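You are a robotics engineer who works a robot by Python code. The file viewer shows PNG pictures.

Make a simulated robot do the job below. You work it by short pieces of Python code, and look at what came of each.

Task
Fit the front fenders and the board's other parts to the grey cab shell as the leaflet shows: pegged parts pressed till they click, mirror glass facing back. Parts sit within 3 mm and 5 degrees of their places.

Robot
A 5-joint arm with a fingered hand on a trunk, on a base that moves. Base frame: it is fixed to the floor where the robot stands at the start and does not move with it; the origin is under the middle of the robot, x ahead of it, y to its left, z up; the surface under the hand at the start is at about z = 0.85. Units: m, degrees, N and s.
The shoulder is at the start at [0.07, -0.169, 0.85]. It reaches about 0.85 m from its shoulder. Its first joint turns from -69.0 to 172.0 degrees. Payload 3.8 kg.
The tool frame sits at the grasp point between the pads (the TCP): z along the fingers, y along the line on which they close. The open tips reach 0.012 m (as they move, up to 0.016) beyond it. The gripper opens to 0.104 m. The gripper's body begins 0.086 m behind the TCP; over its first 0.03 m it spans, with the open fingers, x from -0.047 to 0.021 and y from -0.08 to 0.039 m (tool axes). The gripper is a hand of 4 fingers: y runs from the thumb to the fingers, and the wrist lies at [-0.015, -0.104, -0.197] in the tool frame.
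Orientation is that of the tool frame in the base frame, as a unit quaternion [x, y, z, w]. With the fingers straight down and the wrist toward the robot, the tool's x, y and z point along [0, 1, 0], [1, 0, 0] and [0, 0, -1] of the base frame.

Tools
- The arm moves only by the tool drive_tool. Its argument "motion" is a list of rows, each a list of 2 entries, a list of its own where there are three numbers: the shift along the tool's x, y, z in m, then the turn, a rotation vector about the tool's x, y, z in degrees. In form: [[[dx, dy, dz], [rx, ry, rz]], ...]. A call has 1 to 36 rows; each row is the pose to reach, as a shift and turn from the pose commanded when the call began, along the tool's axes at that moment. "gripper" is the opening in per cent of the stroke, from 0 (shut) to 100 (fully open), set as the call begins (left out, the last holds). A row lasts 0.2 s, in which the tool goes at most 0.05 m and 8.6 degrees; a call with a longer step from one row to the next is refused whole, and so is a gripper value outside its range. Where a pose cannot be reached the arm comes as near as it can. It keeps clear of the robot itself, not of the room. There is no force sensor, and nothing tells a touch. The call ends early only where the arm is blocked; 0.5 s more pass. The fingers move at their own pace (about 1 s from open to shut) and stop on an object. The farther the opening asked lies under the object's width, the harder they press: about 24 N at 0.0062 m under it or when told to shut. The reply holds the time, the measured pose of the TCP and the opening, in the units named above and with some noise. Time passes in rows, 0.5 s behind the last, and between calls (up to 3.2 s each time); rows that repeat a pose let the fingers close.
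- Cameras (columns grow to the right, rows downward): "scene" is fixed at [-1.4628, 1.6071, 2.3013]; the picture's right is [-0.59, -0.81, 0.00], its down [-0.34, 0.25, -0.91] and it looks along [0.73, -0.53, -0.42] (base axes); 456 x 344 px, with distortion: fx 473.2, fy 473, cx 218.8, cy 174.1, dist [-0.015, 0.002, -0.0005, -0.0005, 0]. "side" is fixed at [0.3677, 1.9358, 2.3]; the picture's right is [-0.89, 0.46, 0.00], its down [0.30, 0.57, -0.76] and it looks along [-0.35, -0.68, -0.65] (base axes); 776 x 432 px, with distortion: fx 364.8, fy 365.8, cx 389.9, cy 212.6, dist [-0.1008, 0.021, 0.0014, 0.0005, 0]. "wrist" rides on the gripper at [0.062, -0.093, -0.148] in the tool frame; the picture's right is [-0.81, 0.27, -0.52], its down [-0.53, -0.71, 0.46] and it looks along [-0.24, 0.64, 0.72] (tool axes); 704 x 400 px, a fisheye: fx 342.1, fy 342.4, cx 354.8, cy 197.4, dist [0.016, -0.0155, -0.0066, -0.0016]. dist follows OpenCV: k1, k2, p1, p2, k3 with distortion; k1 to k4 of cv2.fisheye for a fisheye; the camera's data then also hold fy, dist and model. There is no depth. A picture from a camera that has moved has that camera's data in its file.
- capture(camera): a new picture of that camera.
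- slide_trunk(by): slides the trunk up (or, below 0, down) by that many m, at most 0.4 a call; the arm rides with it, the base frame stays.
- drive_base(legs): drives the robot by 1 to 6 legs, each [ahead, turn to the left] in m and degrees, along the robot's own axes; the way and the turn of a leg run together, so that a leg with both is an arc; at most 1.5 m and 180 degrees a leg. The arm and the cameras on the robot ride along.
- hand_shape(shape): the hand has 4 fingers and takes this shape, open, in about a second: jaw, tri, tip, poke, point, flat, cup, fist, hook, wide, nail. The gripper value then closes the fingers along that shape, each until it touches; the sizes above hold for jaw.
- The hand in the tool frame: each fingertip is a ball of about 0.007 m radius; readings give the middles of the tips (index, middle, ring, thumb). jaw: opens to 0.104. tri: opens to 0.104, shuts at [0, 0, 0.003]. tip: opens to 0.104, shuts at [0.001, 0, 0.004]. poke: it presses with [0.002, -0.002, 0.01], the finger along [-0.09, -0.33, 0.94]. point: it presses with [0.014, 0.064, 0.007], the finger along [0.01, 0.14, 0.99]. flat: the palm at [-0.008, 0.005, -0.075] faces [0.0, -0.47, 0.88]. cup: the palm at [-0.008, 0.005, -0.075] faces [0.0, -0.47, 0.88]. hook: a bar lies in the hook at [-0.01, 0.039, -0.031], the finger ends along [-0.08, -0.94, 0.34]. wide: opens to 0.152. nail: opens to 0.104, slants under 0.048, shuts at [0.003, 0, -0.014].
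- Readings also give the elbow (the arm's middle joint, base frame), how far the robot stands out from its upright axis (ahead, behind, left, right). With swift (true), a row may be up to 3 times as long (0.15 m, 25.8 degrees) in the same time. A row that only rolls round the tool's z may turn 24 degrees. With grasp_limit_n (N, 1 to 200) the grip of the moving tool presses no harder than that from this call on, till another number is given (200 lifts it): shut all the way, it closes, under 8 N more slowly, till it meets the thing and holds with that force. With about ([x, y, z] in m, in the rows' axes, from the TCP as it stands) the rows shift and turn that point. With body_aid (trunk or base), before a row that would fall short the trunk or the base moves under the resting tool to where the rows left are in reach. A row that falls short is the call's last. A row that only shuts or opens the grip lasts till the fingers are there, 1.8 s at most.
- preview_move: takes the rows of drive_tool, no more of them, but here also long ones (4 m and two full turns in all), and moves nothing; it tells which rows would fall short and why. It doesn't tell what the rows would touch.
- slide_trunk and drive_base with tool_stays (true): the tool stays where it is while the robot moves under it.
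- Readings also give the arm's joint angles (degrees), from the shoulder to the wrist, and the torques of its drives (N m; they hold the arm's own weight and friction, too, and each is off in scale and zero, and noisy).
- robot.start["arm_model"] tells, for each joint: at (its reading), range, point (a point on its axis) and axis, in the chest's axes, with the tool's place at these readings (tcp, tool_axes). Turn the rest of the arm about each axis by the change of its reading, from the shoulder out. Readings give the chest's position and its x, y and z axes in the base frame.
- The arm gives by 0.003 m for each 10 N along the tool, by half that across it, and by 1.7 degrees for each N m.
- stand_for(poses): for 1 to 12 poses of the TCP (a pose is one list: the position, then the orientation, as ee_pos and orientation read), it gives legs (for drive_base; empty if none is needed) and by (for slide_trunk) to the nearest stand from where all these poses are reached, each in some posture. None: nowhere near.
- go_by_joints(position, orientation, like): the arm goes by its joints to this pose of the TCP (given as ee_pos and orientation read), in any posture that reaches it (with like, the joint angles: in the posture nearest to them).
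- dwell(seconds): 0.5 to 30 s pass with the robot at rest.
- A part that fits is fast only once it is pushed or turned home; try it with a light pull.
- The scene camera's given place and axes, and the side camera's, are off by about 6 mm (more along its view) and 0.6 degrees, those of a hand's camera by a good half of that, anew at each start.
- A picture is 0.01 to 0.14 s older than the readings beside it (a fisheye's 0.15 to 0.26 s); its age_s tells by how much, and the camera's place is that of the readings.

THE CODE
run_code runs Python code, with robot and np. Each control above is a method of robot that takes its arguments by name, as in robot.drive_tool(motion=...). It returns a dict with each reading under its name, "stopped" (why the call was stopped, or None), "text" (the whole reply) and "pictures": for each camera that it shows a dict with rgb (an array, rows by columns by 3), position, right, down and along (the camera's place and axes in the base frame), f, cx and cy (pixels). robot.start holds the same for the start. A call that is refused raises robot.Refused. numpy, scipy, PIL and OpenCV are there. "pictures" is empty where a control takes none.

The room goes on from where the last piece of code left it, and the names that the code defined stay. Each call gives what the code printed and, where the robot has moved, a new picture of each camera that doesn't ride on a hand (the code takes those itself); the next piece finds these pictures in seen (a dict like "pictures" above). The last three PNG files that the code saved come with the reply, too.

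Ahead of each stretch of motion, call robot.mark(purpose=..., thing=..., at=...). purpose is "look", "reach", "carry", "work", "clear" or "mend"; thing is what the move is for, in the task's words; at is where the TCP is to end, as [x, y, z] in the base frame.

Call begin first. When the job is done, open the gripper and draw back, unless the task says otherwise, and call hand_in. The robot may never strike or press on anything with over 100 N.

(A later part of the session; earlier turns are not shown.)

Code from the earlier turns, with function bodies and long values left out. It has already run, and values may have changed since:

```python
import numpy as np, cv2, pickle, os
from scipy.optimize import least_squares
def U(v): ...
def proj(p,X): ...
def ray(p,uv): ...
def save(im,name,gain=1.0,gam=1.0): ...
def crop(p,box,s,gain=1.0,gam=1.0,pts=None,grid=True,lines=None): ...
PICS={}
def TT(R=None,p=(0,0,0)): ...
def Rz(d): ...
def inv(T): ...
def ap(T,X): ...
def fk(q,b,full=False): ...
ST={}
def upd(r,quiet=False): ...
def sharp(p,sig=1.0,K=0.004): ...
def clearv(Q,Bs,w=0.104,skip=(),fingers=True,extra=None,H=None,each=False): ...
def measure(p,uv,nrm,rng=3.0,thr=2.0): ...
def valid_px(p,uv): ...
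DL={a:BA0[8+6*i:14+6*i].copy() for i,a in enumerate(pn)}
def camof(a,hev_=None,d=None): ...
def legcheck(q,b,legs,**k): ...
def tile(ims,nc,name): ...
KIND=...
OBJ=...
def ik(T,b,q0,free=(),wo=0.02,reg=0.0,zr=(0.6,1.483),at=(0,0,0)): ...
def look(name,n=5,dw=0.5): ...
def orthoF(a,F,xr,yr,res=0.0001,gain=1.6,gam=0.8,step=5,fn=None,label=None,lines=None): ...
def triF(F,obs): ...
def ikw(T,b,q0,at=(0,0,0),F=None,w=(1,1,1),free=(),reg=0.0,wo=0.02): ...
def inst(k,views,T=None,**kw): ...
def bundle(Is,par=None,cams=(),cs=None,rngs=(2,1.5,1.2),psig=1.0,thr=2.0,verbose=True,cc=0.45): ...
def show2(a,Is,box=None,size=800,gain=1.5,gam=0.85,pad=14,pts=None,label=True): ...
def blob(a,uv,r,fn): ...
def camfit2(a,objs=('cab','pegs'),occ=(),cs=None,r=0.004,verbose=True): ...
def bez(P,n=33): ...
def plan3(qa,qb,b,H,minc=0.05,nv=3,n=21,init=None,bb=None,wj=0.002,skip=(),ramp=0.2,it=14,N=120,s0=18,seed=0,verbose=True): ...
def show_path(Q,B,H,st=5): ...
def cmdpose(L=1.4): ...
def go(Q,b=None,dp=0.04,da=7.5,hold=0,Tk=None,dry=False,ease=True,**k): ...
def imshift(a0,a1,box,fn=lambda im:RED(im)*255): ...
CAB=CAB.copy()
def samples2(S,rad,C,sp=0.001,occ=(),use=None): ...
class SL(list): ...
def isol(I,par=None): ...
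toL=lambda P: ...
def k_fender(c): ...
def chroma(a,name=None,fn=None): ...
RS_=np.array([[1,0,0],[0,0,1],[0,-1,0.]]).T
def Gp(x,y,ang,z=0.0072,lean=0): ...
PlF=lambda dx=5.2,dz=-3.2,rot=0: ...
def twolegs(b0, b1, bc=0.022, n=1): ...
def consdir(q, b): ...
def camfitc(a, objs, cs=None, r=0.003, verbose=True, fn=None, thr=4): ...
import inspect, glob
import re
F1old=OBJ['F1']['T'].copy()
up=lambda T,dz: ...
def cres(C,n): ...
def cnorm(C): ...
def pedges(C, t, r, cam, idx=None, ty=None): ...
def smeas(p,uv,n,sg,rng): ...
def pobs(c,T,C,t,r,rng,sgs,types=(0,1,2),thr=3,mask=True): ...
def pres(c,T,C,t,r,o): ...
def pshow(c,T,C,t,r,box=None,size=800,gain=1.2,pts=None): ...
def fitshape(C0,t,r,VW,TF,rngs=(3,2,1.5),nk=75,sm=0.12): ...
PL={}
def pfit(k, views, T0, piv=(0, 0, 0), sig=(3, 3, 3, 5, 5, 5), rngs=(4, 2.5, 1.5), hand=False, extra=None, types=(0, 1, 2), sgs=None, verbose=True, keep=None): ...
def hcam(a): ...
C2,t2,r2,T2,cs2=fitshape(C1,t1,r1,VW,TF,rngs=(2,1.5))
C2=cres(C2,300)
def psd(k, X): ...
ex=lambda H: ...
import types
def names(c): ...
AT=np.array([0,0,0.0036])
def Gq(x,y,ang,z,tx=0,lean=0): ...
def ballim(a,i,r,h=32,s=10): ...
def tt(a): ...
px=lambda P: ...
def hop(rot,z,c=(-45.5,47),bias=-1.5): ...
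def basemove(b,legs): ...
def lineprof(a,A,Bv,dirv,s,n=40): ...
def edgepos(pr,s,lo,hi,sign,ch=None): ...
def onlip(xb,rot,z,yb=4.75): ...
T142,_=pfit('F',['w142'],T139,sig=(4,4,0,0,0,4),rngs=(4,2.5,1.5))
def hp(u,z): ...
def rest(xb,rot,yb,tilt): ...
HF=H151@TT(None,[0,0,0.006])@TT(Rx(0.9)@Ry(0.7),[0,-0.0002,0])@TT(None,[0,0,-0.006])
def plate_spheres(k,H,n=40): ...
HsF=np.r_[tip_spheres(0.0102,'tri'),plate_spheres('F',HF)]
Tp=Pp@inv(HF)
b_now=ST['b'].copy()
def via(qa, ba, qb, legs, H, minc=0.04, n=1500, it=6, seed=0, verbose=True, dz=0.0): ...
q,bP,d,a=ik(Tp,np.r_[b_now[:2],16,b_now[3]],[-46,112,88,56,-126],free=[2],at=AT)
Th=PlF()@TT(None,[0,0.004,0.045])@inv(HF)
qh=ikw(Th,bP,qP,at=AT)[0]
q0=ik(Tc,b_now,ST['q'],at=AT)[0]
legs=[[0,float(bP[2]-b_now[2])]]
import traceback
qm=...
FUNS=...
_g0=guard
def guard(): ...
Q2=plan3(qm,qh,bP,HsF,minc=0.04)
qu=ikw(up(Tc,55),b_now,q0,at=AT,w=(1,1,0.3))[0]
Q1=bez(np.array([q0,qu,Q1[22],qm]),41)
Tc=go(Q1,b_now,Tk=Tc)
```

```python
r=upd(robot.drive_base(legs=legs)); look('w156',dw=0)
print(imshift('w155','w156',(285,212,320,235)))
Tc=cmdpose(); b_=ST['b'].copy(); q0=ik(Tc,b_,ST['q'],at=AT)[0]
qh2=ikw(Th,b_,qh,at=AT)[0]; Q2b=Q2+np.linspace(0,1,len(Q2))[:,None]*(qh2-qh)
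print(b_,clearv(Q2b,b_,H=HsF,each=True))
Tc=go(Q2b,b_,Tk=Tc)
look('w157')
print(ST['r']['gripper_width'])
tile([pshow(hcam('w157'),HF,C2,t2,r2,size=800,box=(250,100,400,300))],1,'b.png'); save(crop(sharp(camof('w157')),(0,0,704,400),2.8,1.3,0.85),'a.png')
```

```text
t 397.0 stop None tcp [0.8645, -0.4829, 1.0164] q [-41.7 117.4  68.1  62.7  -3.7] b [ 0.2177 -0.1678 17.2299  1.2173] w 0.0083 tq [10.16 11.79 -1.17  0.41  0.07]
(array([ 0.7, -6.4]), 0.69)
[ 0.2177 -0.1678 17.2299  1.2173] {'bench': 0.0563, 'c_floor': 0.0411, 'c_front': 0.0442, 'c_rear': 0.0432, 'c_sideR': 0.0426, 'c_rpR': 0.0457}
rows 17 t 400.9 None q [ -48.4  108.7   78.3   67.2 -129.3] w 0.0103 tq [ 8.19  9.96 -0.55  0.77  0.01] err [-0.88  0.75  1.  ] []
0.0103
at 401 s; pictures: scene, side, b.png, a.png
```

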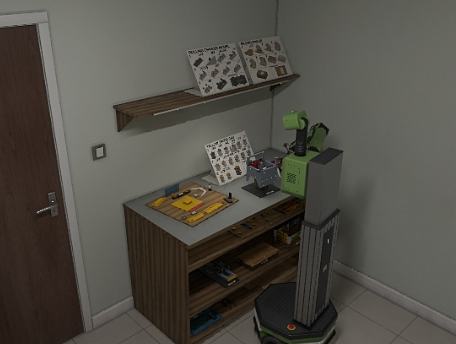

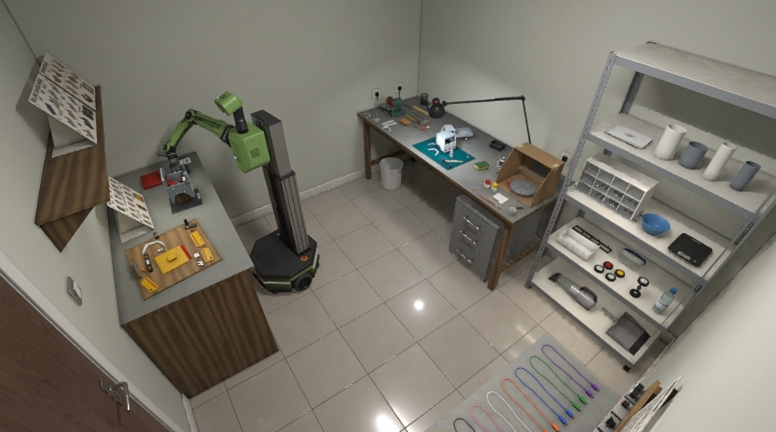

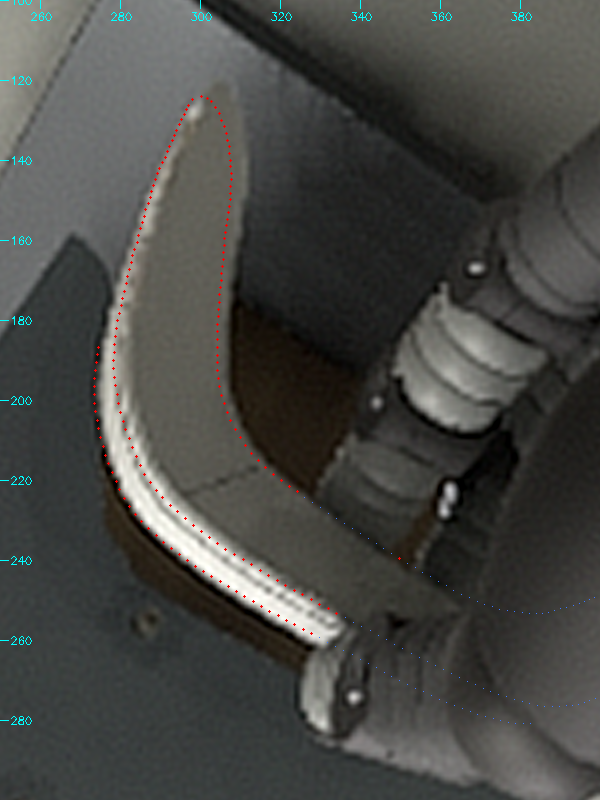

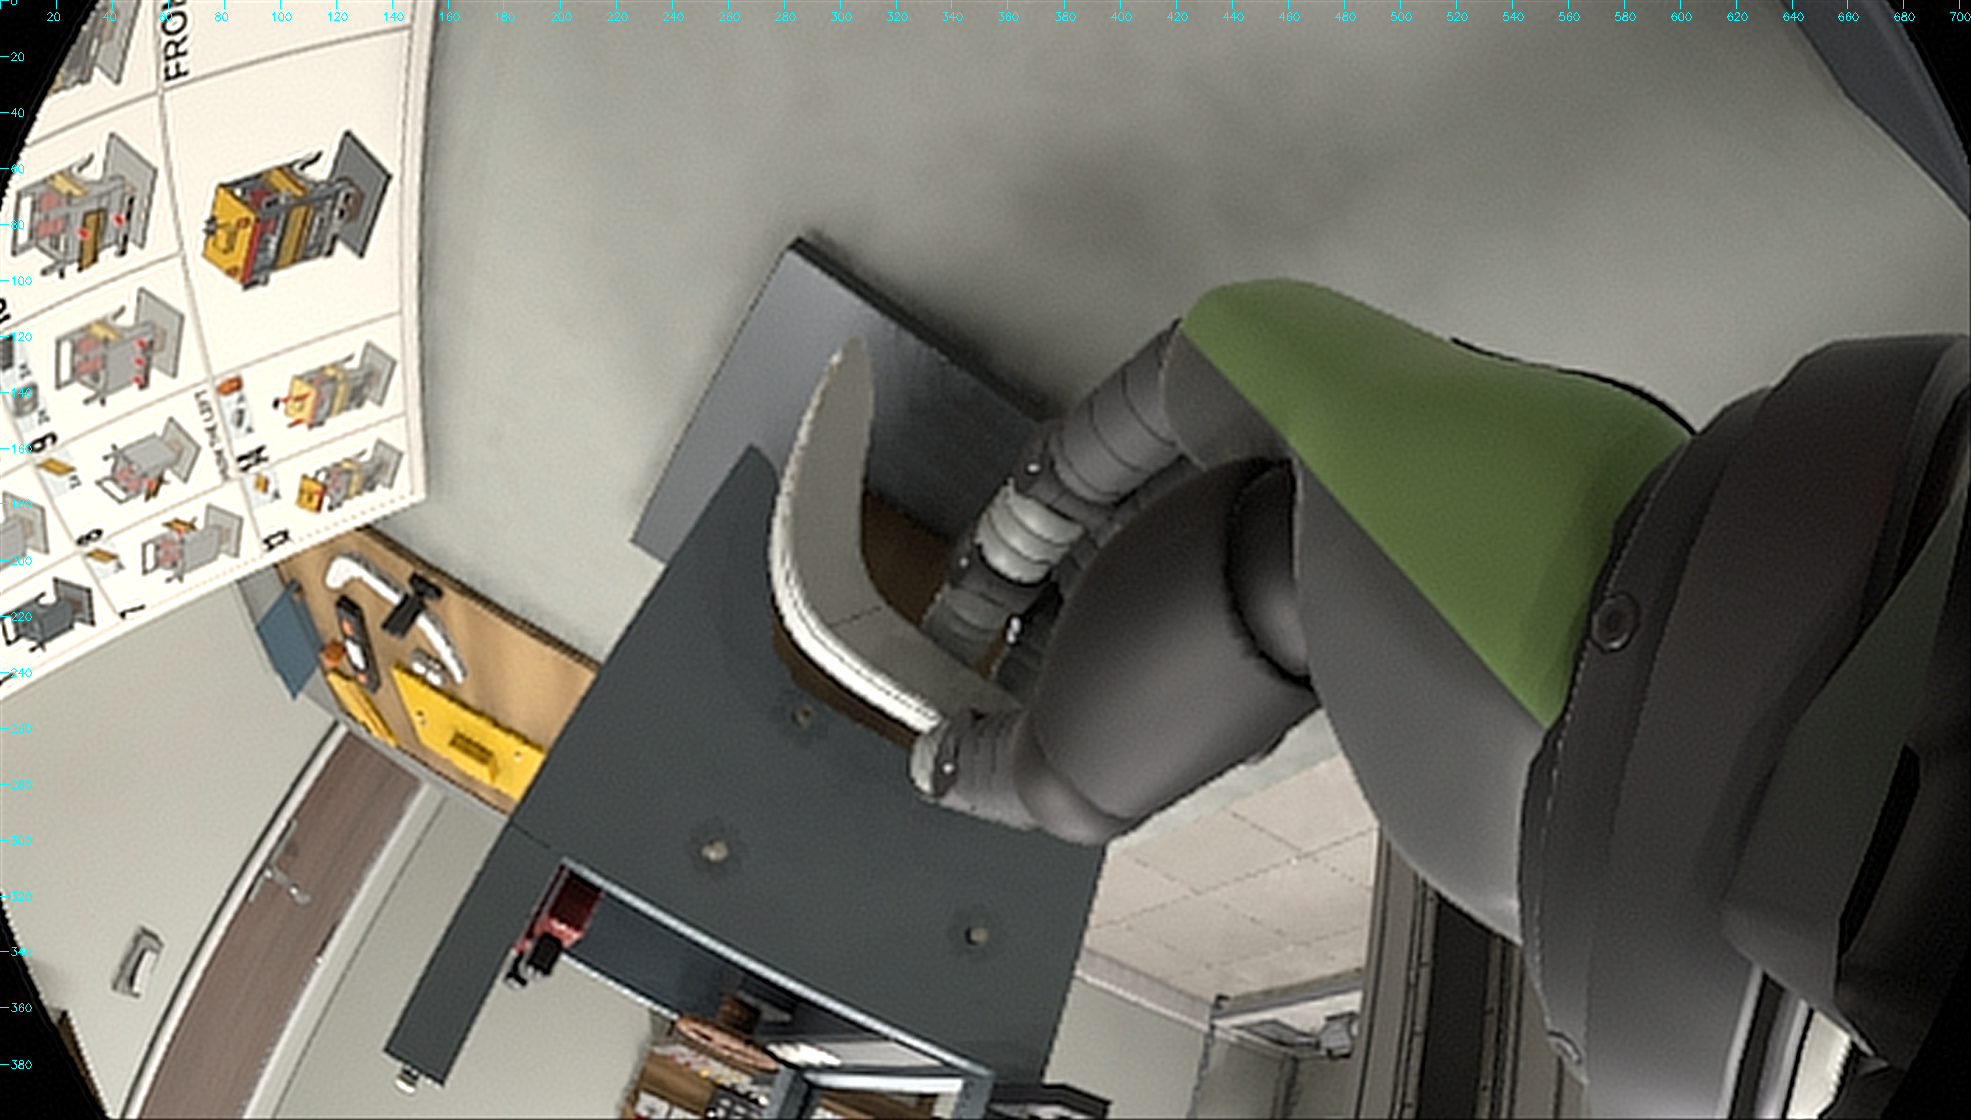

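```python
guard()
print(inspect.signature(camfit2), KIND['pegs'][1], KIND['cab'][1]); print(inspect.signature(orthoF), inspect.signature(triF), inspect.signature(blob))
def platemask(a,k,H,grow=3):
    C,t,r,_=PL[k]; m=np.zeros((400,704),np.uint8); c=hcam(a)
    for z in np.linspace(0,t,5): cv2.fillPoly(m,[proj(c,ap(H,np.c_[C,np.full(len(C),z)]/1000)).round().astype(np.int32)],1)
    m=cv2.dilate(m,np.ones((2*grow+1,2*grow+1),np.uint8)); return m
keepmask={'w157':PICS['w157']['mask'].copy()}
PICS['w157']['mask']=keepmask['w157']*(1-platemask('w157','F',HF,6))
try: print(camfit2('w157',['cab','pegs']))
except Exception: traceback.print_exc()
print((DL['w157']*1000).round(1))
save(show2('w157',[inst('cab',['w157']),inst('pegs',['w157'])],box=(120,110,420,400),size=1400,gain=2.5),'a.png')
```

```text
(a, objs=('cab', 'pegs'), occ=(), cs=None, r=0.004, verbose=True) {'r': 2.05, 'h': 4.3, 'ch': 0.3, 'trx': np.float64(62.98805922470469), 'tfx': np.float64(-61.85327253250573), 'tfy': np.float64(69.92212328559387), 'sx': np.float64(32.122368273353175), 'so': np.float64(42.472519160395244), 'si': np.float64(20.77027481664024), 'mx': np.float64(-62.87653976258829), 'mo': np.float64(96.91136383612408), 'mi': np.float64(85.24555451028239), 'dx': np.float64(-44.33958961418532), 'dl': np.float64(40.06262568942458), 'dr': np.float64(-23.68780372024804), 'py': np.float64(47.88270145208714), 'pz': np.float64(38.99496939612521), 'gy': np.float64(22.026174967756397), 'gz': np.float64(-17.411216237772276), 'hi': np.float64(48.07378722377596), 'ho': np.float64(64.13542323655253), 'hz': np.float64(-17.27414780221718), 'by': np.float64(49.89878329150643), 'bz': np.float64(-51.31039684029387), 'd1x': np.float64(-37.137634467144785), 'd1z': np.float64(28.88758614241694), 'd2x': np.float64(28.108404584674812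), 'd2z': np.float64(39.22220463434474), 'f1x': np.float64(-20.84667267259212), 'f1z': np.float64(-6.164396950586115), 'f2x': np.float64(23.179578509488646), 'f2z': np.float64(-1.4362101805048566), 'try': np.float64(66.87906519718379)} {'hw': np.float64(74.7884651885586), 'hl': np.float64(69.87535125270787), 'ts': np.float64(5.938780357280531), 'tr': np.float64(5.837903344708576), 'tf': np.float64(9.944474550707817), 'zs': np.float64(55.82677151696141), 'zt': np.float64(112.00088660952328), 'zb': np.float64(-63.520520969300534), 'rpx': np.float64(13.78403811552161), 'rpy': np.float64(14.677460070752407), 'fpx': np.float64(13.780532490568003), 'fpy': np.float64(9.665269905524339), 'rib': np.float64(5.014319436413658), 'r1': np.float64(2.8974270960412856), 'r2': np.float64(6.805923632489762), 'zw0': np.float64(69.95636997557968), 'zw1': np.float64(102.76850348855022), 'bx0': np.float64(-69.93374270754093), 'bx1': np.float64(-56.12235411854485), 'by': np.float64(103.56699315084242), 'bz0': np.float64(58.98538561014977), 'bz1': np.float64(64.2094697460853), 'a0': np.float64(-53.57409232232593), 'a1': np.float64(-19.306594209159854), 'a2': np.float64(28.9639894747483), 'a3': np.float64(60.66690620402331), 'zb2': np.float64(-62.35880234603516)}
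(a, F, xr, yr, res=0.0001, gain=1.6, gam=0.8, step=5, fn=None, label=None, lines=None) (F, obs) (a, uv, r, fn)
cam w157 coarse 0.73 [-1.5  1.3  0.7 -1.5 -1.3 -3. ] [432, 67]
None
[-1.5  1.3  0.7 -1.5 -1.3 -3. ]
at 401 s; pictures: a.png
```

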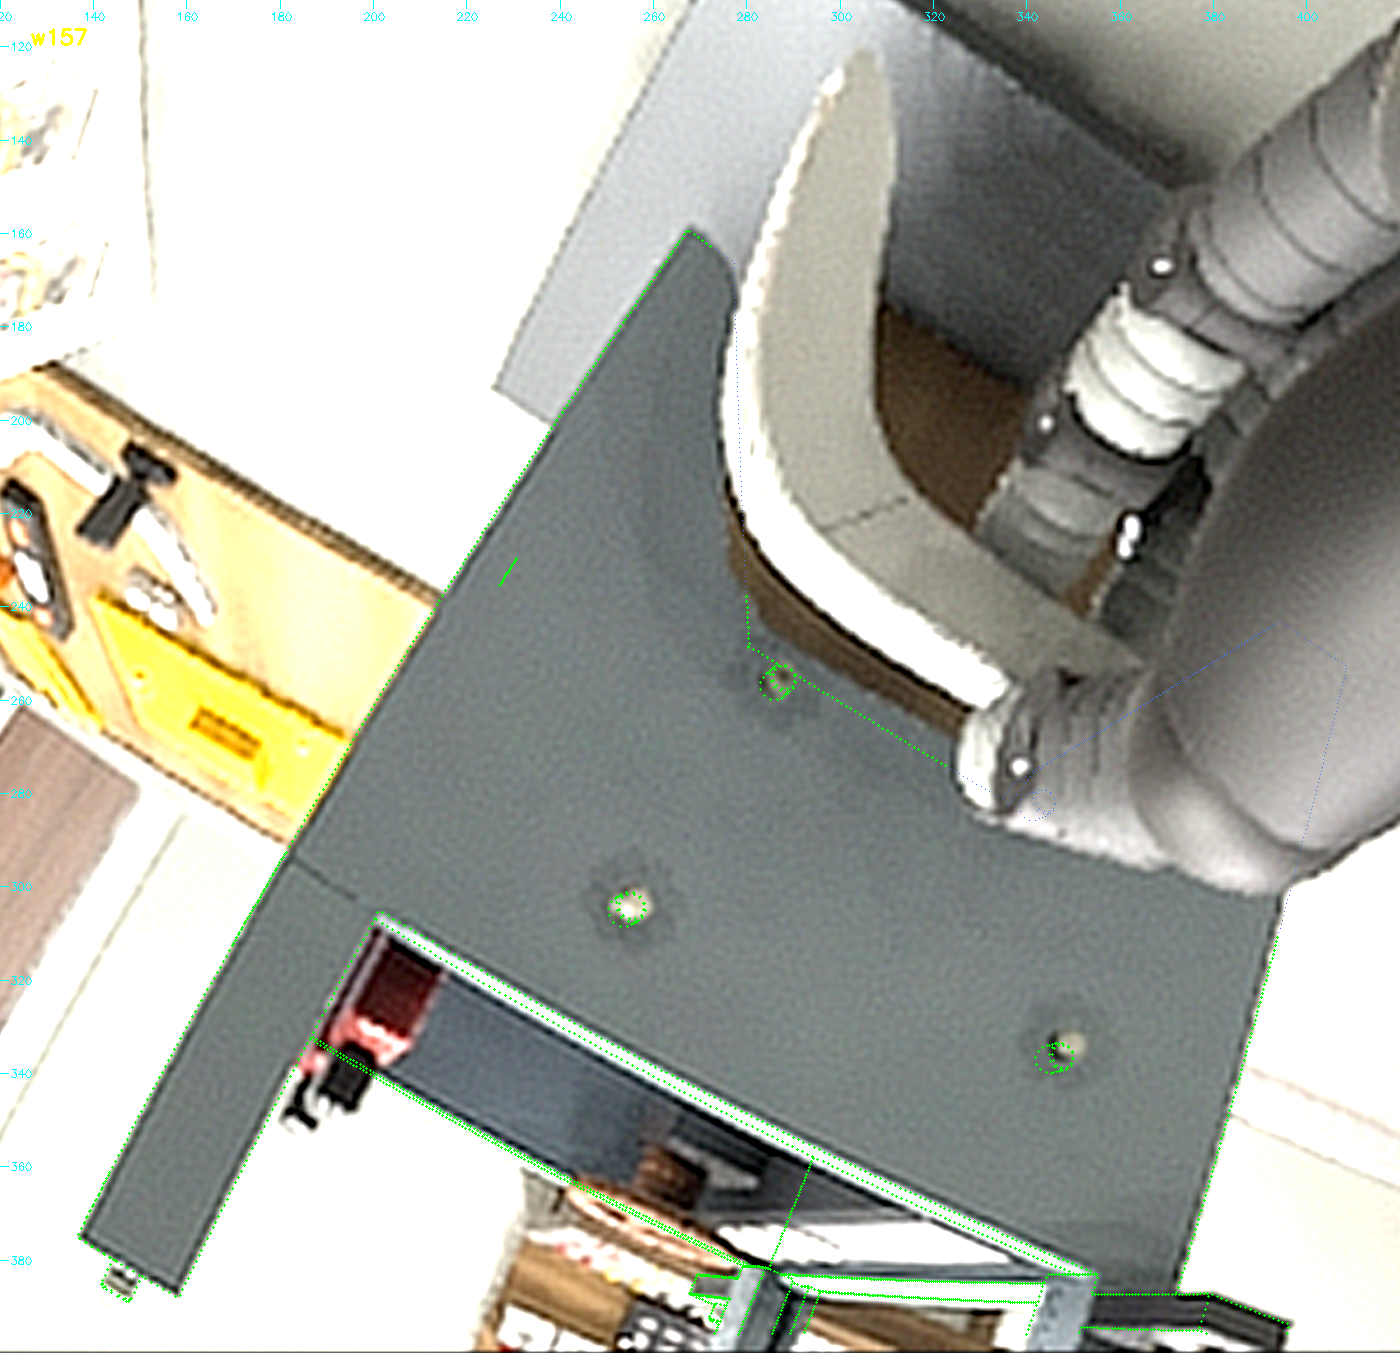

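```python
Fw=CAB@TT(RS_,[0,-0.0748,0])
def outl(dx,dz,rot): return (Rz(rot)[:2,:2]@C2.T).T+[dx,dz]
def orth(a,F,xr,yr,res=0.125,gain=2.2,gam=0.8,lines=(),pts=()):
    c=camof(a); X,Y=np.meshgrid(np.arange(xr[0],xr[1],res),np.arange(yr[1],yr[0],-res)); P=ap(F,np.c_[X.ravel(),Y.ravel(),0*X.ravel()]/1000); uv=proj(c,P).reshape(*X.shape,2).astype(np.float32)
    im=cv2.remap(sharp(c)['rgb'].astype(np.float32),uv[...,0],uv[...,1],cv2.INTER_CUBIC); im=(np.clip(im*gain/255,0,1)**gam*255).astype(np.uint8).copy(); px=lambda Q:((np.array(Q,float)-[xr[0],yr[1]])*[1,-1]/res)
    for L_ in lines: cv2.polylines(im,[(px(L_)*16).astype(np.int32)],True,(255,0,0),1,cv2.LINE_AA,4)
    for p in pts: cv2.drawMarker(im,tuple(int(round(v)) for v in px(p)),(0,255,0),cv2.MARKER_CROSS,9,1)
    st=10 if res>0.06 else 5
    for x in range(int(np.ceil(xr[0]/st))*st,int(xr[1]),st): u=int(px((x,0))[0]); cv2.line(im,(u,0),(u,8),(0,255,255),1); cv2.putText(im,str(x),(u-10,22),0,0.4,(0,255,255),1)
    for y in range(int(np.ceil(yr[0]/st))*st,int(yr[1]),st): v=int(px((0,y))[1]); cv2.line(im,(0,v),(8,v),(0,255,255),1); cv2.putText(im,str(y),(10,v+4),0,0.4,(0,255,255),1)
    cv2.putText(im,a,(40,46),0,0.7,(255,255,0),2); return im
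FUNS['orth']=orth
kp=KIND['pegs'][1]; PG=[(kp['f1x'],kp['f1z']),(kp['f2x'],kp['f2z']),(kp['d1x'],kp['d1z']),(kp['d2x'],kp['d2z'])]
save(orth('w157',Fw,(-80,80),(-75,65),res=0.1,lines=[outl(5.2,-3.2,0)],pts=PG),'a.png')
cand=[]
for a in PICS:
    if not re.fullmatch(r'w\d+',a): continue
    c=camof(a)
    for sgn in (-1,1):
        X=ap(CAB,np.array([0,sgn*0.0748,-0.01])); v=c['position']-X; vl=CAB[:3,:3].T@U(v)
        if -v@c['along']>0.03 and valid_px(c,proj(c,X[None]))[0] and vl[1]*sgn>0.25: cand.append((sgn,a,round(float(np.linalg.norm(v)),2),vl.round(2).tolist()))
print(sorted(cand))
```

```text
[(-1, 'w156', 0.32, [0.14, -0.89, 0.44]), (-1, 'w157', 0.24, [0.26, -0.85, 0.46]), (-1, 'w8', 0.47, [-0.59, -0.5, 0.64]), (1, 'w0', 0.41, [-0.56, 0.34, 0.75]), (1, 'w12', 0.73, [0.2, 0.96, 0.21]), (1, 'w13', 0.71, [0.22, 0.96, 0.16]), (1, 'w14', 0.71, [0.22, 0.96, 0.16]), (1, 'w15', 0.73, [0.22, 0.95, 0.21])]
at 401 s; pictures: a.png
```

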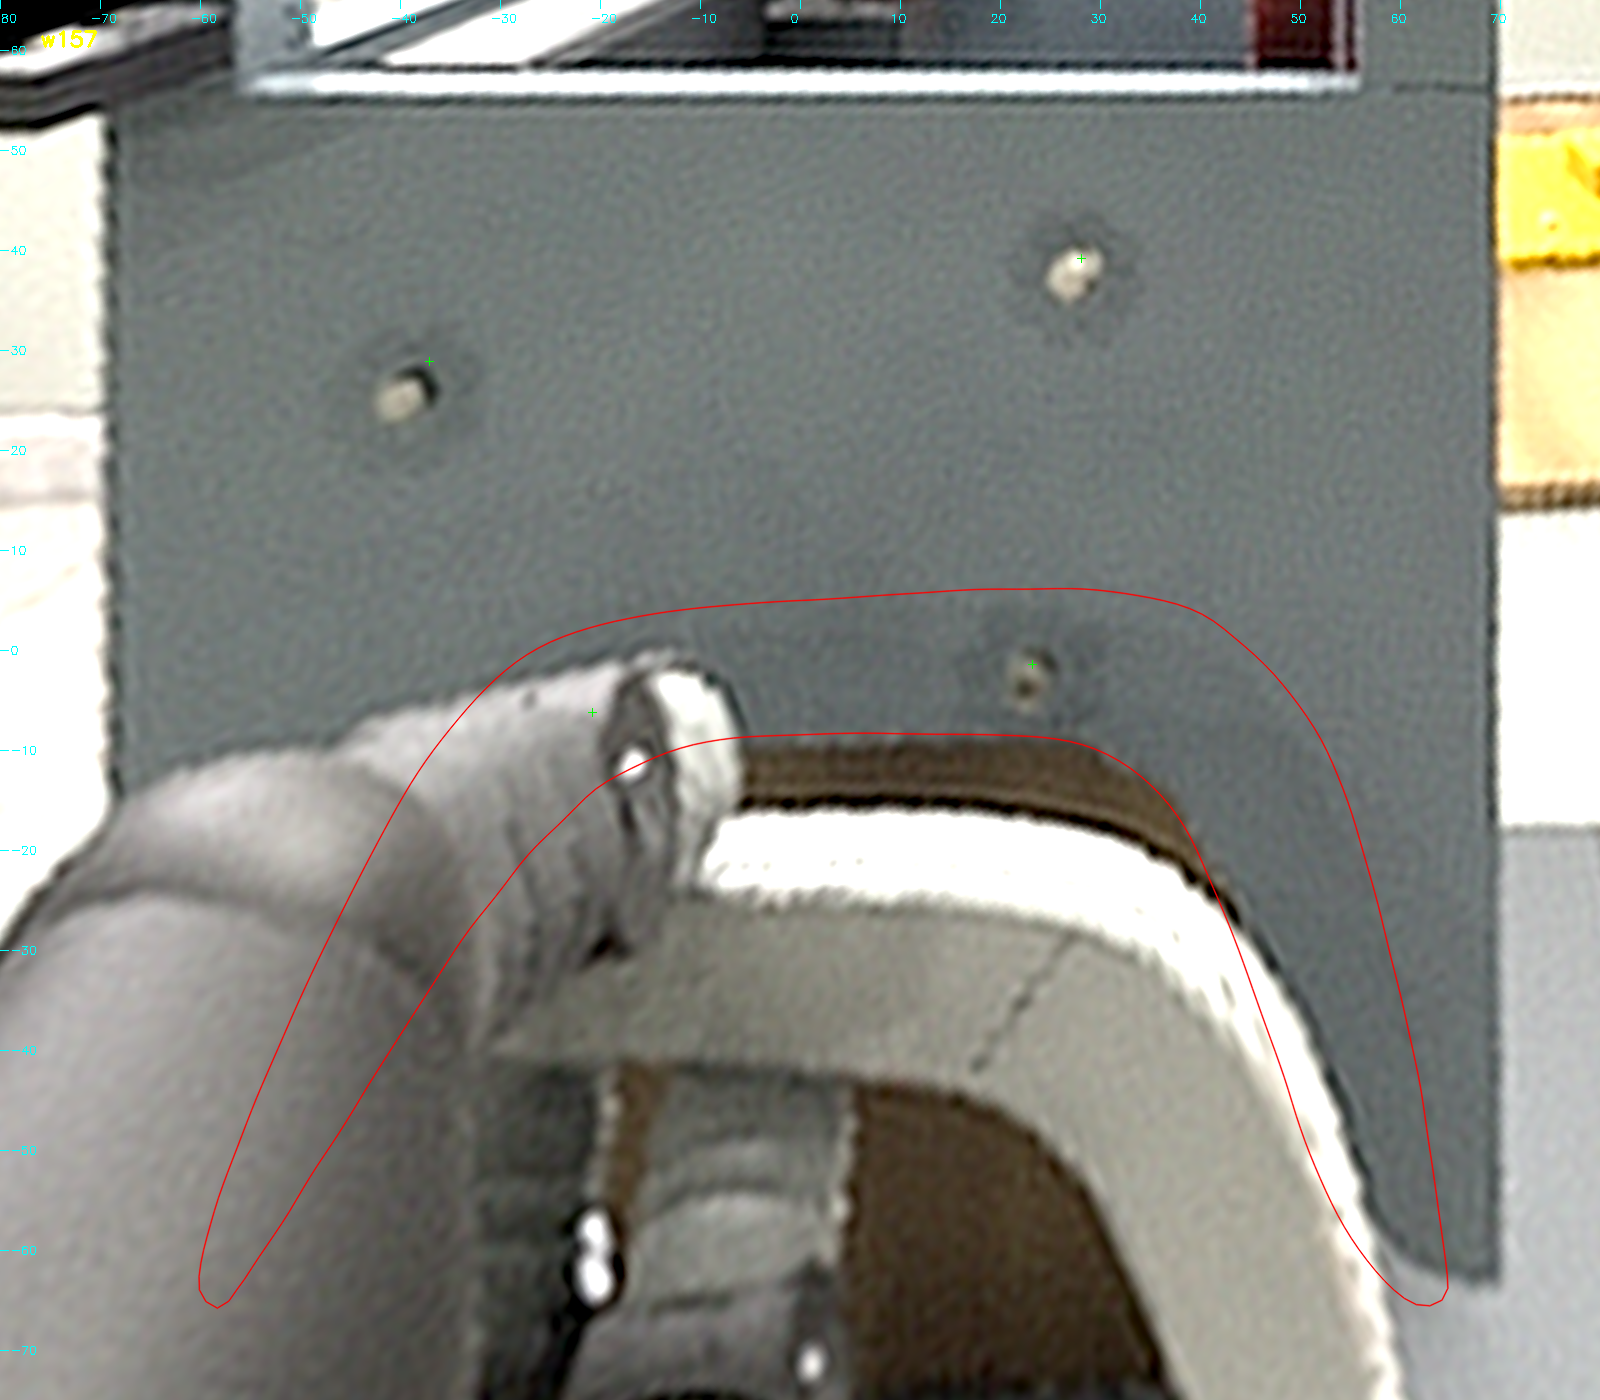

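```python
PICS['w156']['mask']=PICS['w156']['mask']*(1-platemask('w156','F',HF,6))
camfit2('w156',['cab','pegs'],cs=[.004]*3+[.01]*3,r=0.008)
tile([show2('w156',[inst('cab',['w156']),inst('pegs',['w156'])],size=900,gain=2.5),orth('w156',Fw,(-80,80),(-75,65),res=0.16,pts=PG,gain=2.5)],2,'a.png')
```

```text
cam w156 coarse 0.74 [-1.9 -1.1 -1.3  1.3  3.8 -1.1] [574, 167]
at 401 s; pictures: a.png
```

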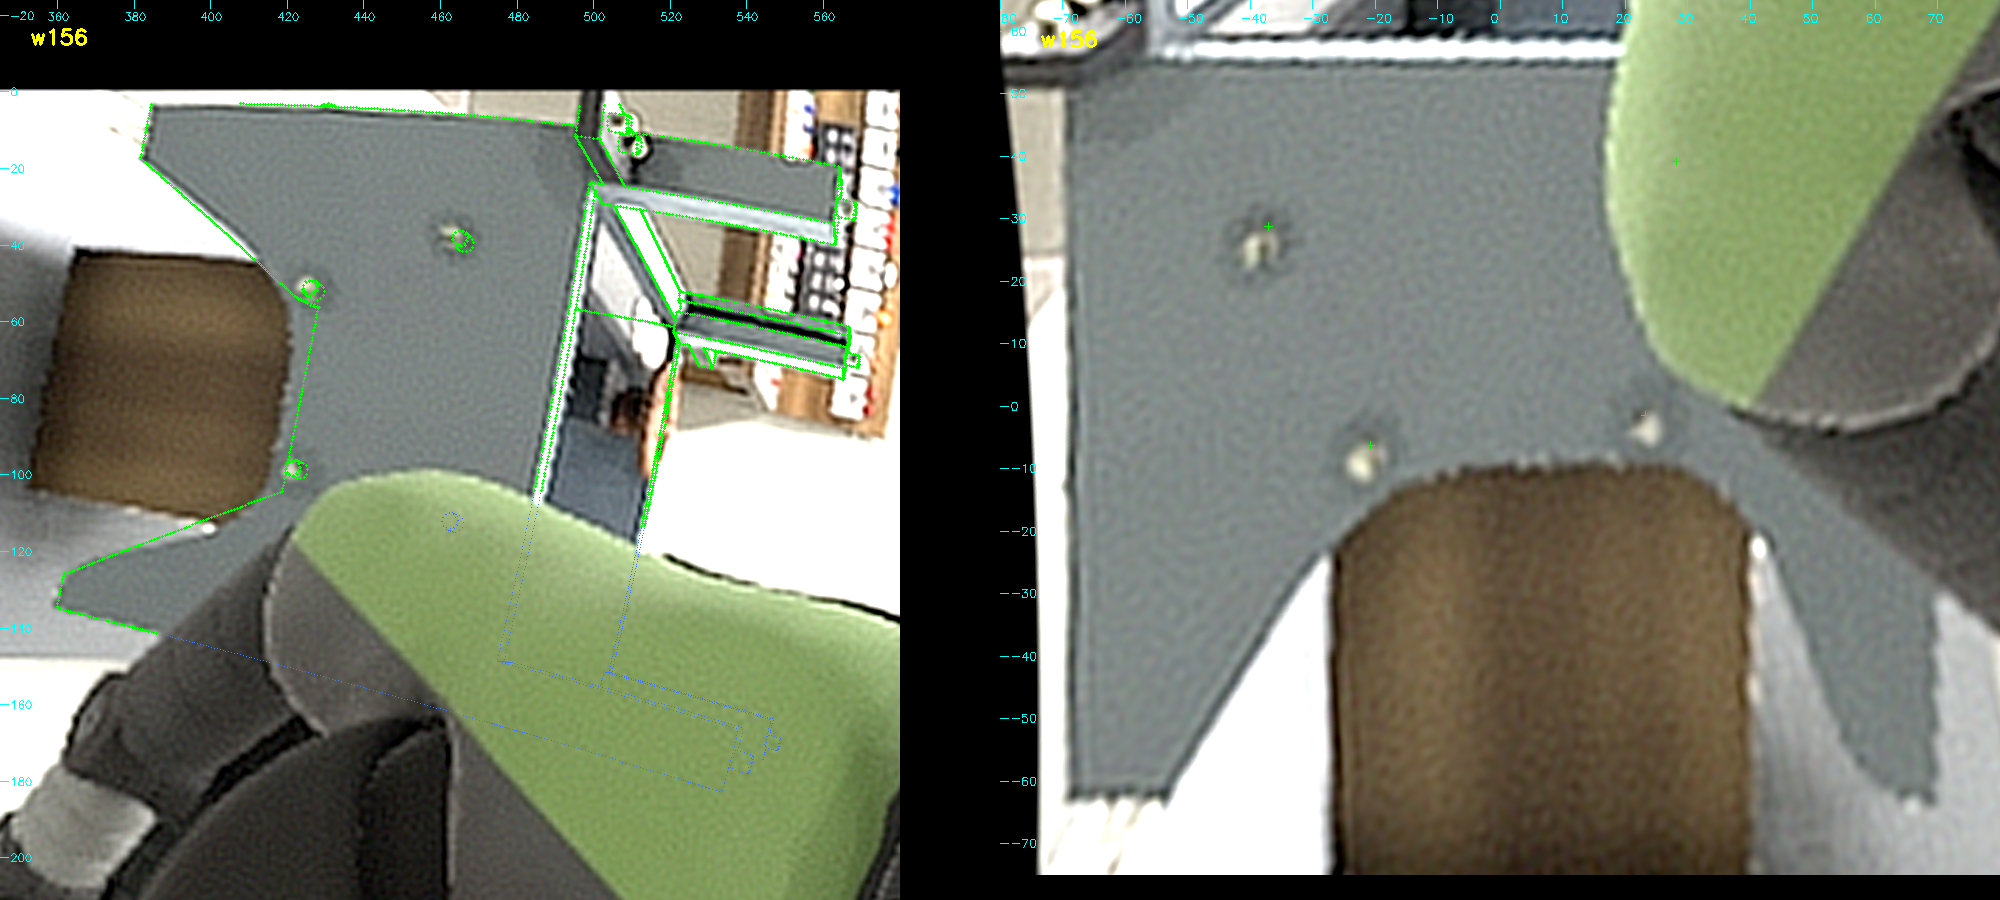

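```python
N2=cnorm(C2)
# inner edge indices: between the two leg tips, the lower side
itf=np.argmin(C2[:,1]+(C2[:,0]>0)*1e3); itr=np.argmin(C2[:,1]+(C2[:,0]<0)*1e3)
seg=np.arange(itr,itr+(itf-itr)%300)%300
if C2[seg,1].max()>0: seg=np.arange(itf,itf+(itr-itf)%300)%300
print(C2[itf],C2[itr],len(seg),C2[seg,1].max())
def archobs(a,x,rng):
    c=camof(a); R=Rz(x[2])[:2,:2]; P=(C2[seg]+N2[seg]*x[3])@R.T+x[:2]; Nn=N2[seg]@R.T; ok=P[:,1]>-61
    W=lambda Q:ap(Fw,np.c_[Q,0*Q[:,0]]/1000); uv=proj(c,W(P)); tg=proj(c,W(P+np.c_[-Nn[:,1],Nn[:,0]]*0.1))-uv; tg/=np.linalg.norm(tg,axis=1)[:,None]; n=np.c_[-tg[:,1],tg[:,0]]
    ok&=valid_px(dict(c,mask=keepmask.get(a,c['mask'])*(1-platemask(a,'F',HF@TT(None,[0,0,0.001]),1))),uv)
    d,g=measure(c,uv[ok],n[ok],rng,1.5); k=g>0; u=(uv[ok]+d[:,None]*n[ok])[k]
    Rr=ray(c,u); o=ap(inv(Fw),c['position']); D=Rr@Fw[:3,:3]; Q=(o+D*(-o[2]/D[:,2])[:,None])[:,:2]*1000; return Q,np.where(ok)[0][k]
for offfree in (0,1):
    x=np.array([6.5,-3.8,2.3,0.])
    for rng in (4,2.5,1.5):
        O_=[archobs(a,x,rng) for a in ('w156','w157')]; Q=np.concatenate([o[0] for o in O_])
        def fa(x):
            Ql=(Q-x[:2])@Rz(x[2])[:2,:2]; j=np.linalg.norm(Ql[:,None]-C2[seg][None],axis=2).argmin(1); return np.r_[((Ql-C2[seg][j])*N2[seg][j]).sum(1)-x[3],x[3]*(0.01 if offfree else 100)]
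        s_=least_squares(fa,x,loss='soft_l1',f_scale=0.3); x=s_.x
    print(offfree,x.round(2),[len(o[0]) for o in O_],np.median(np.abs(s_.fun)).round(2)); XA=x.copy() if offfree==0 else XA; XB=x.copy()
bundle([inst('pegs',['w156','w157'],occ=[dict(kind='cab',T=OBJ['cab']['T'])])],par={'pegs':['f1x','f1z','f2x','f2z','d1x','d1z','d2x','d2z']},psig=1.5,rngs=(2.5,1.5,1.2))
kp=KIND['pegs'][1]; PG=[(kp['f1x'],kp['f1z']),(kp['f2x'],kp['f2z']),(kp['d1x'],kp['d1z']),(kp['d2x'],kp['d2z'])]
for x in (XA,XB):
    Hl=(np.array(PG[:2])-x[:2])@Rz(x[2])[:2,:2]; print('holes in fender',Hl.round(2).tolist())
    for h in Hl:
        dd=np.linalg.norm(C2-h,axis=1); m=np.zeros(300,bool); m[seg]=True; print('  to inner %.2f outer %.2f'%(dd[m].min(),dd[~m].min()))
tile([orth(a,Fw,(-75,75),(-75,45),res=0.15,pts=PG,gain=2.3,lines=[outl(*XA[:3])]) for a in ('w156','w157')],2,'a.png')
```

```text
[-63.5071 -62.5647] [ 57.7331 -62.334 ] 136 -5.070984410406713
0 [ 6.14 -3.93  0.84 -0.  ] [124, 42] 0.31
1 [ 5.2  -5.18  1.76 -1.  ] [123, 41] 0.19
  pegs  w156:297/0.34 w157:162/0.62
pegs {'f1x': -21.52, 'f1z': -7.27, 'f2x': 24.17, 'f2z': -1.99, 'd1x': -35.89, 'd1z': 29.38, 'd2x': 27.66, 'd2z': 38.79}
holes in fender [[-27.71, -2.94], [18.06, 1.68]]
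  to inner 7.65 outer 7.37
  to inner 7.08 outer 7.66
holes in fender [[-26.77, -1.28], [19.06, 2.61]]
  to inner 8.66 outer 6.24
  to inner 8.10 outer 6.75
at 401 s; pictures: a.png
```

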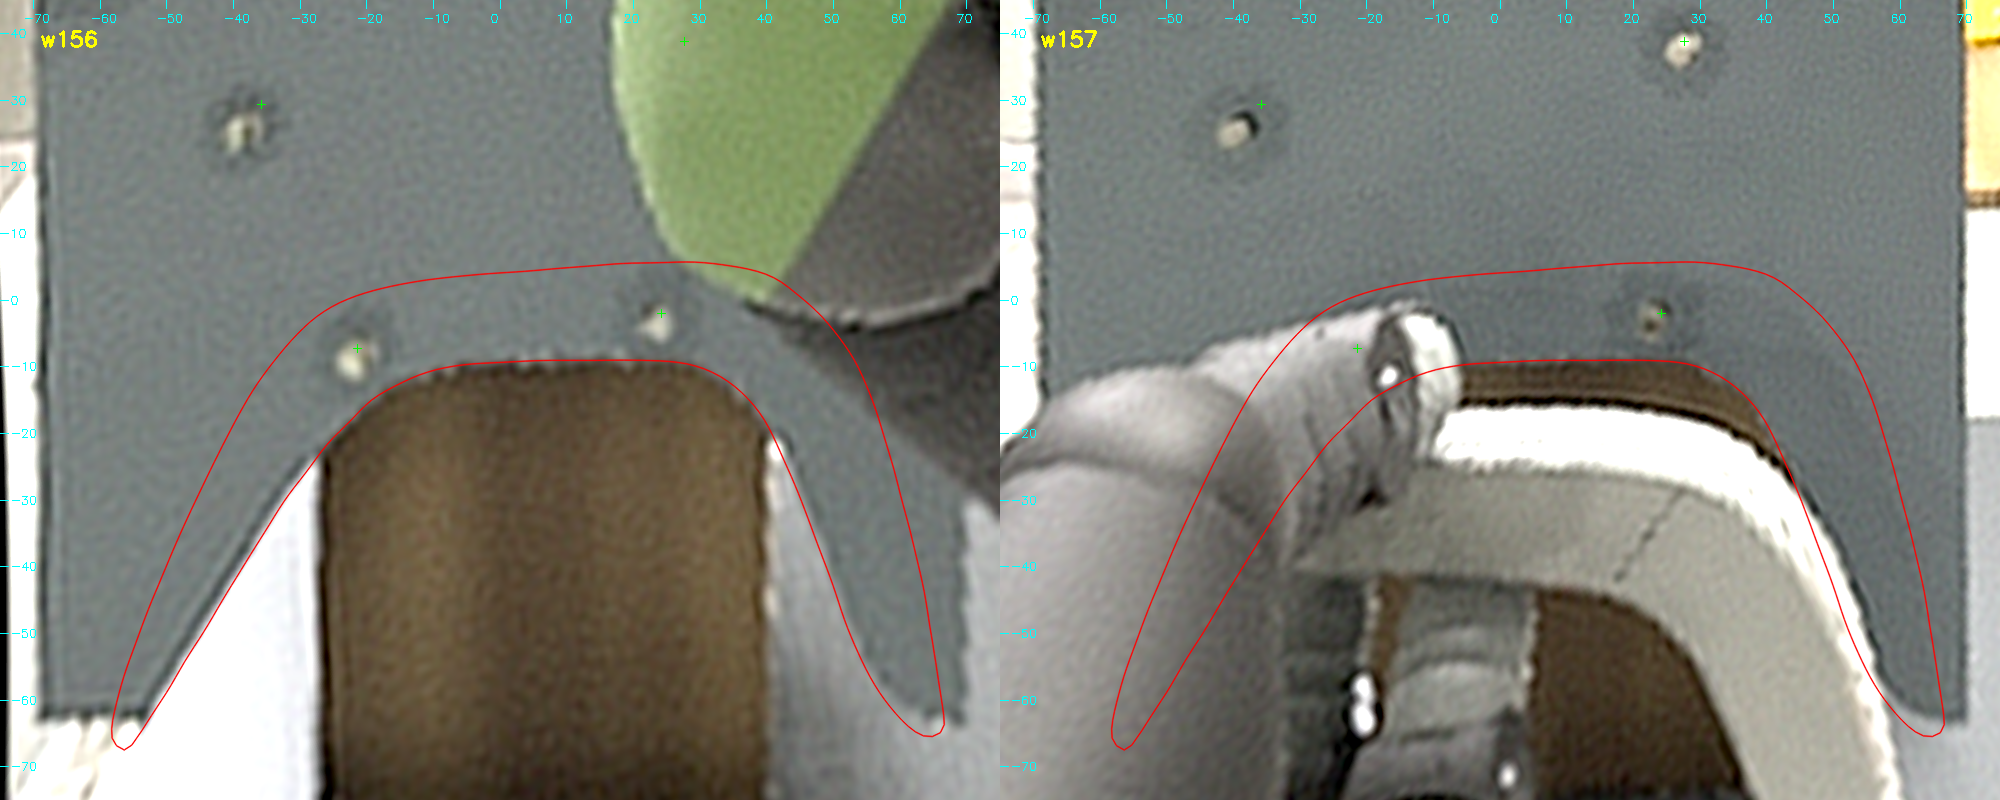

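```python
Ft=Fw@TT(None,[0,0,0.0043]); ims=[]
est={'f1':(-21.3,-7.0),'f2':(23.6,-1.7),'d1':(-37.7,26.9),'d2':(27.7,38.3)}
for a in ('w156','w157'):
    for k,p in est.items():
        cb=ap(inv(Fw),camof(a)['position'])*1000; sh_=(np.array(p)-cb[:2])/cb[2]*-4.3
        ang=np.linspace(0,2*np.pi,40); circ=np.c_[np.cos(ang),np.sin(ang)]*2.05
        ims.append(orth(a,Ft,(p[0]-6,p[0]+6),(p[1]-6,p[1]+6),res=0.025,gain=2.2,lines=[circ+p,circ+p+sh_]))
tile(ims,4,'a.png')
```

```text
at 401 s; pictures: a.png
```

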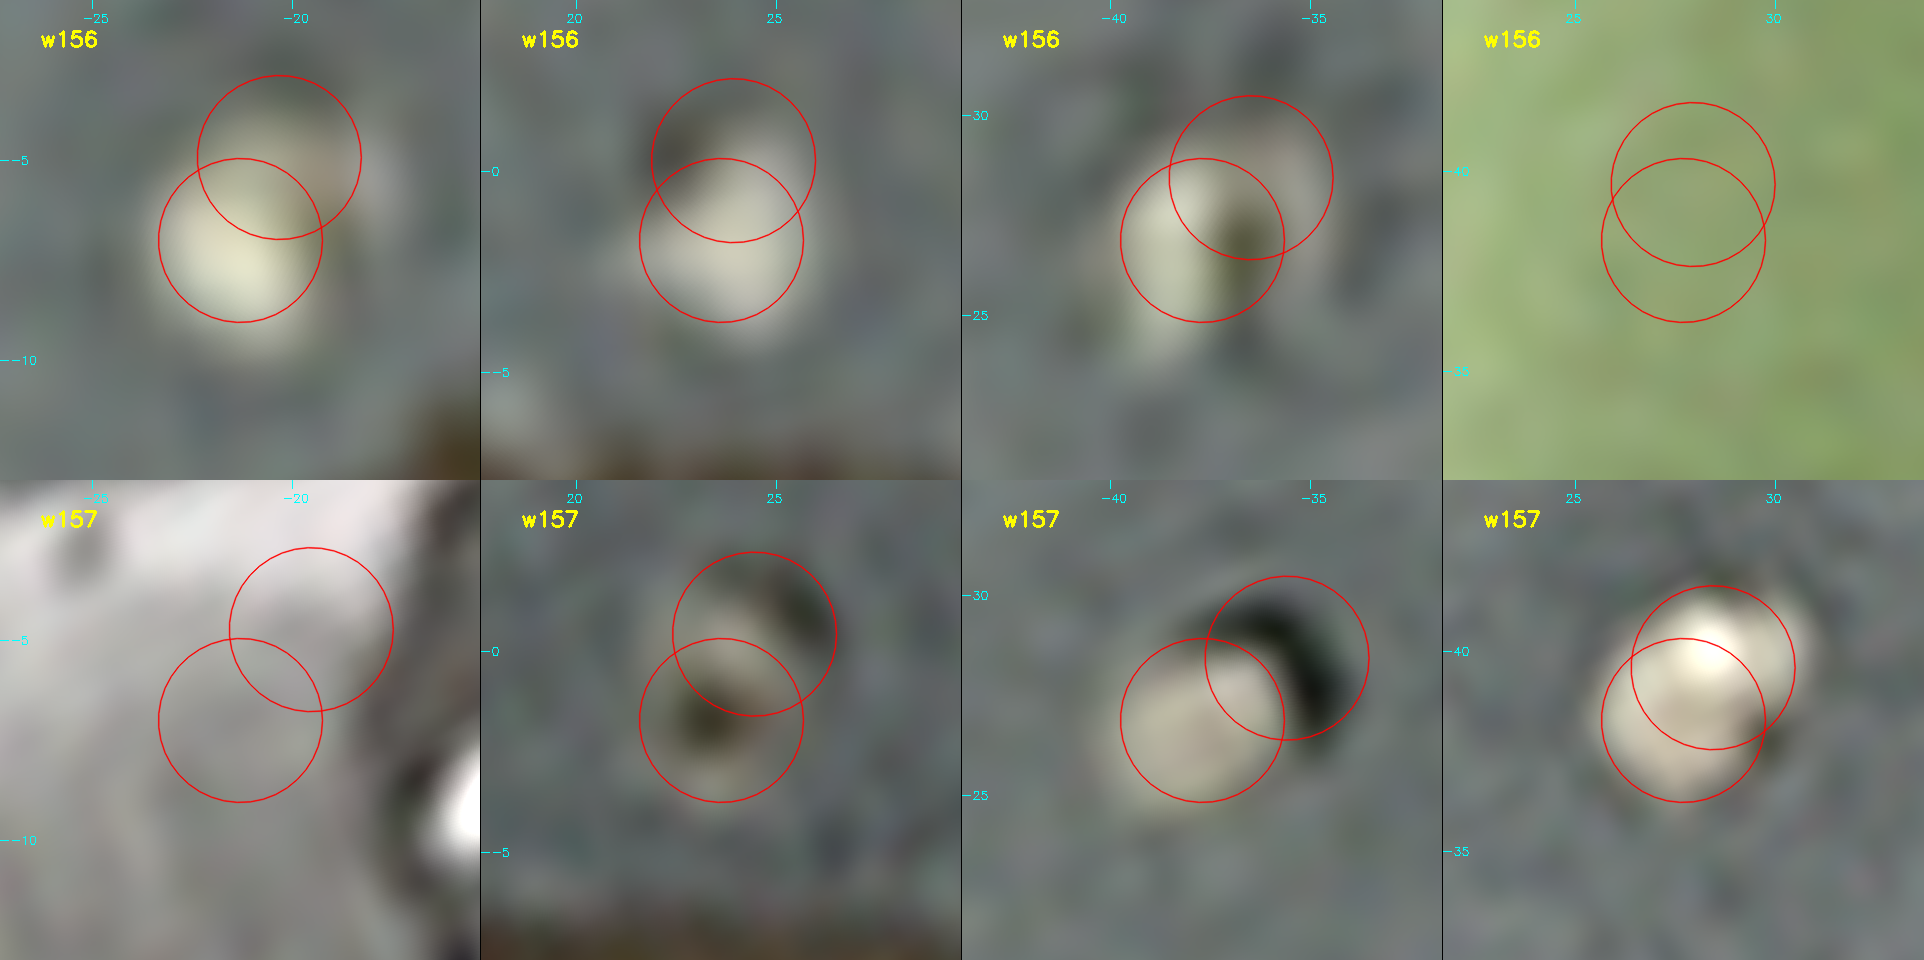

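```python
for k,v in dict(f1x=-21.2,f1z=-7.3,f2x=23.7,f2z=-1.9,d1x=-38.0,d1z=26.7,d2x=27.7,d2z=38.3).items(): KIND['pegs'][1][k]=v
PG=np.array([(-21.2,-7.3),(23.7,-1.9),(-38.0,26.7),(27.7,38.3)])
open('lib21.py','w').write('''
def ridge(c,A,B,rng=2.0,n=9):
    # points of a thin dark line near the projected segment A-B
    uv=proj(c,np.linspace(A,B,n)); t=U(uv[-1]-uv[0]); nn=np.array([-t[1],t[0]]); s=np.arange(-rng-1.5,rng+1.51,0.25); g=c['rgb'].astype(np.float32).mean(2); prof=0
    for o in np.arange(-2,2.1,1):
        X=uv[:,None]+s[None,:,None]*nn+o*t; prof=prof+cv2.remap(g,X[...,0].astype(np.float32),X[...,1].astype(np.float32),cv2.INTER_CUBIC)/5
    v=(prof[:,:-12]+prof[:,12:])/2-prof[:,6:-6]; k=np.clip(v.argmax(1),1,v.shape[1]-2); r=np.arange(n); a,b_,c_=v[r,k-1],v[r,k],v[r,k+1]
    return uv+(s[6:-6][k]+0.25*np.clip(0.5*(a-c_)/(a-2*b_+c_-1e-9),-1,1))[:,None]*nn,nn,b_
def toplane(c,uv,T,z):
    o=ap(inv(T),c['position']); D=ray(c,uv)@T[:3,:3]; return (o+D*((z/1000-o[2])/D[:,2])[:,None])*1000
''')
exec(open('lib21.py').read())
pts_=[]
for a,T_ in (('w130',None),('w133',None),('w138',None),('w139',None),('w142',None),('w132',None)):
    c=camof(a); Tq,_=pfit('F',[a],{'w130':F1old@TT(Rz(-5),[0,-0.003,0])}.get(a,T142),sig=(4,4,0,0,0,5),rngs=(8,5,2.5,1.5),verbose=False)
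    A_,B_=ap(Tq,np.array([[25,-5.0,t2],[33,6.0,t2]])/1000)
    uv,nn,g=ridge(c,A_+(B_-A_)*0.2,A_+(B_-A_)*0.8,rng=5); Q=toplane(c,uv,Tq,t2)[:,:2]; pts_.append(Q[g>3]); print(a,np.polyfit(Q[:,1],Q[:,0],1).round(2),g.round(0))
Q=np.concatenate(pts_); pf=np.polyfit(Q[:,1],Q[:,0],1); print(pf,Q[:,1].min(),Q[:,1].max())
```

```text
w130 [ 0.66 26.23] [8. 8. 8. 8. 8. 8. 8. 8. 9.]
w133 [ 0.67 26.35] [ 9.  9. 10. 11. 11.  9. 10. 12. 12.]
w138 [ 0.65 26.  ] [14. 13. 12. 11. 11. 10. 11. 11. 10.]
w139 [ 0.67 26.23] [ 9. 10. 12. 14. 14. 12. 10. 11. 10.]
w142 [ 0.67 26.18] [12. 14. 13. 11.  9.  9. 11. 14. 14.]
w132 [ 0.65 26.41] [ 8.  8.  9. 10.  8.  5.  4.  7.  8.]
[ 0.6582 26.2371] -1.5020235451117663 5.554692101539194
at 401 s; pictures: none, as the robot has not moved
```

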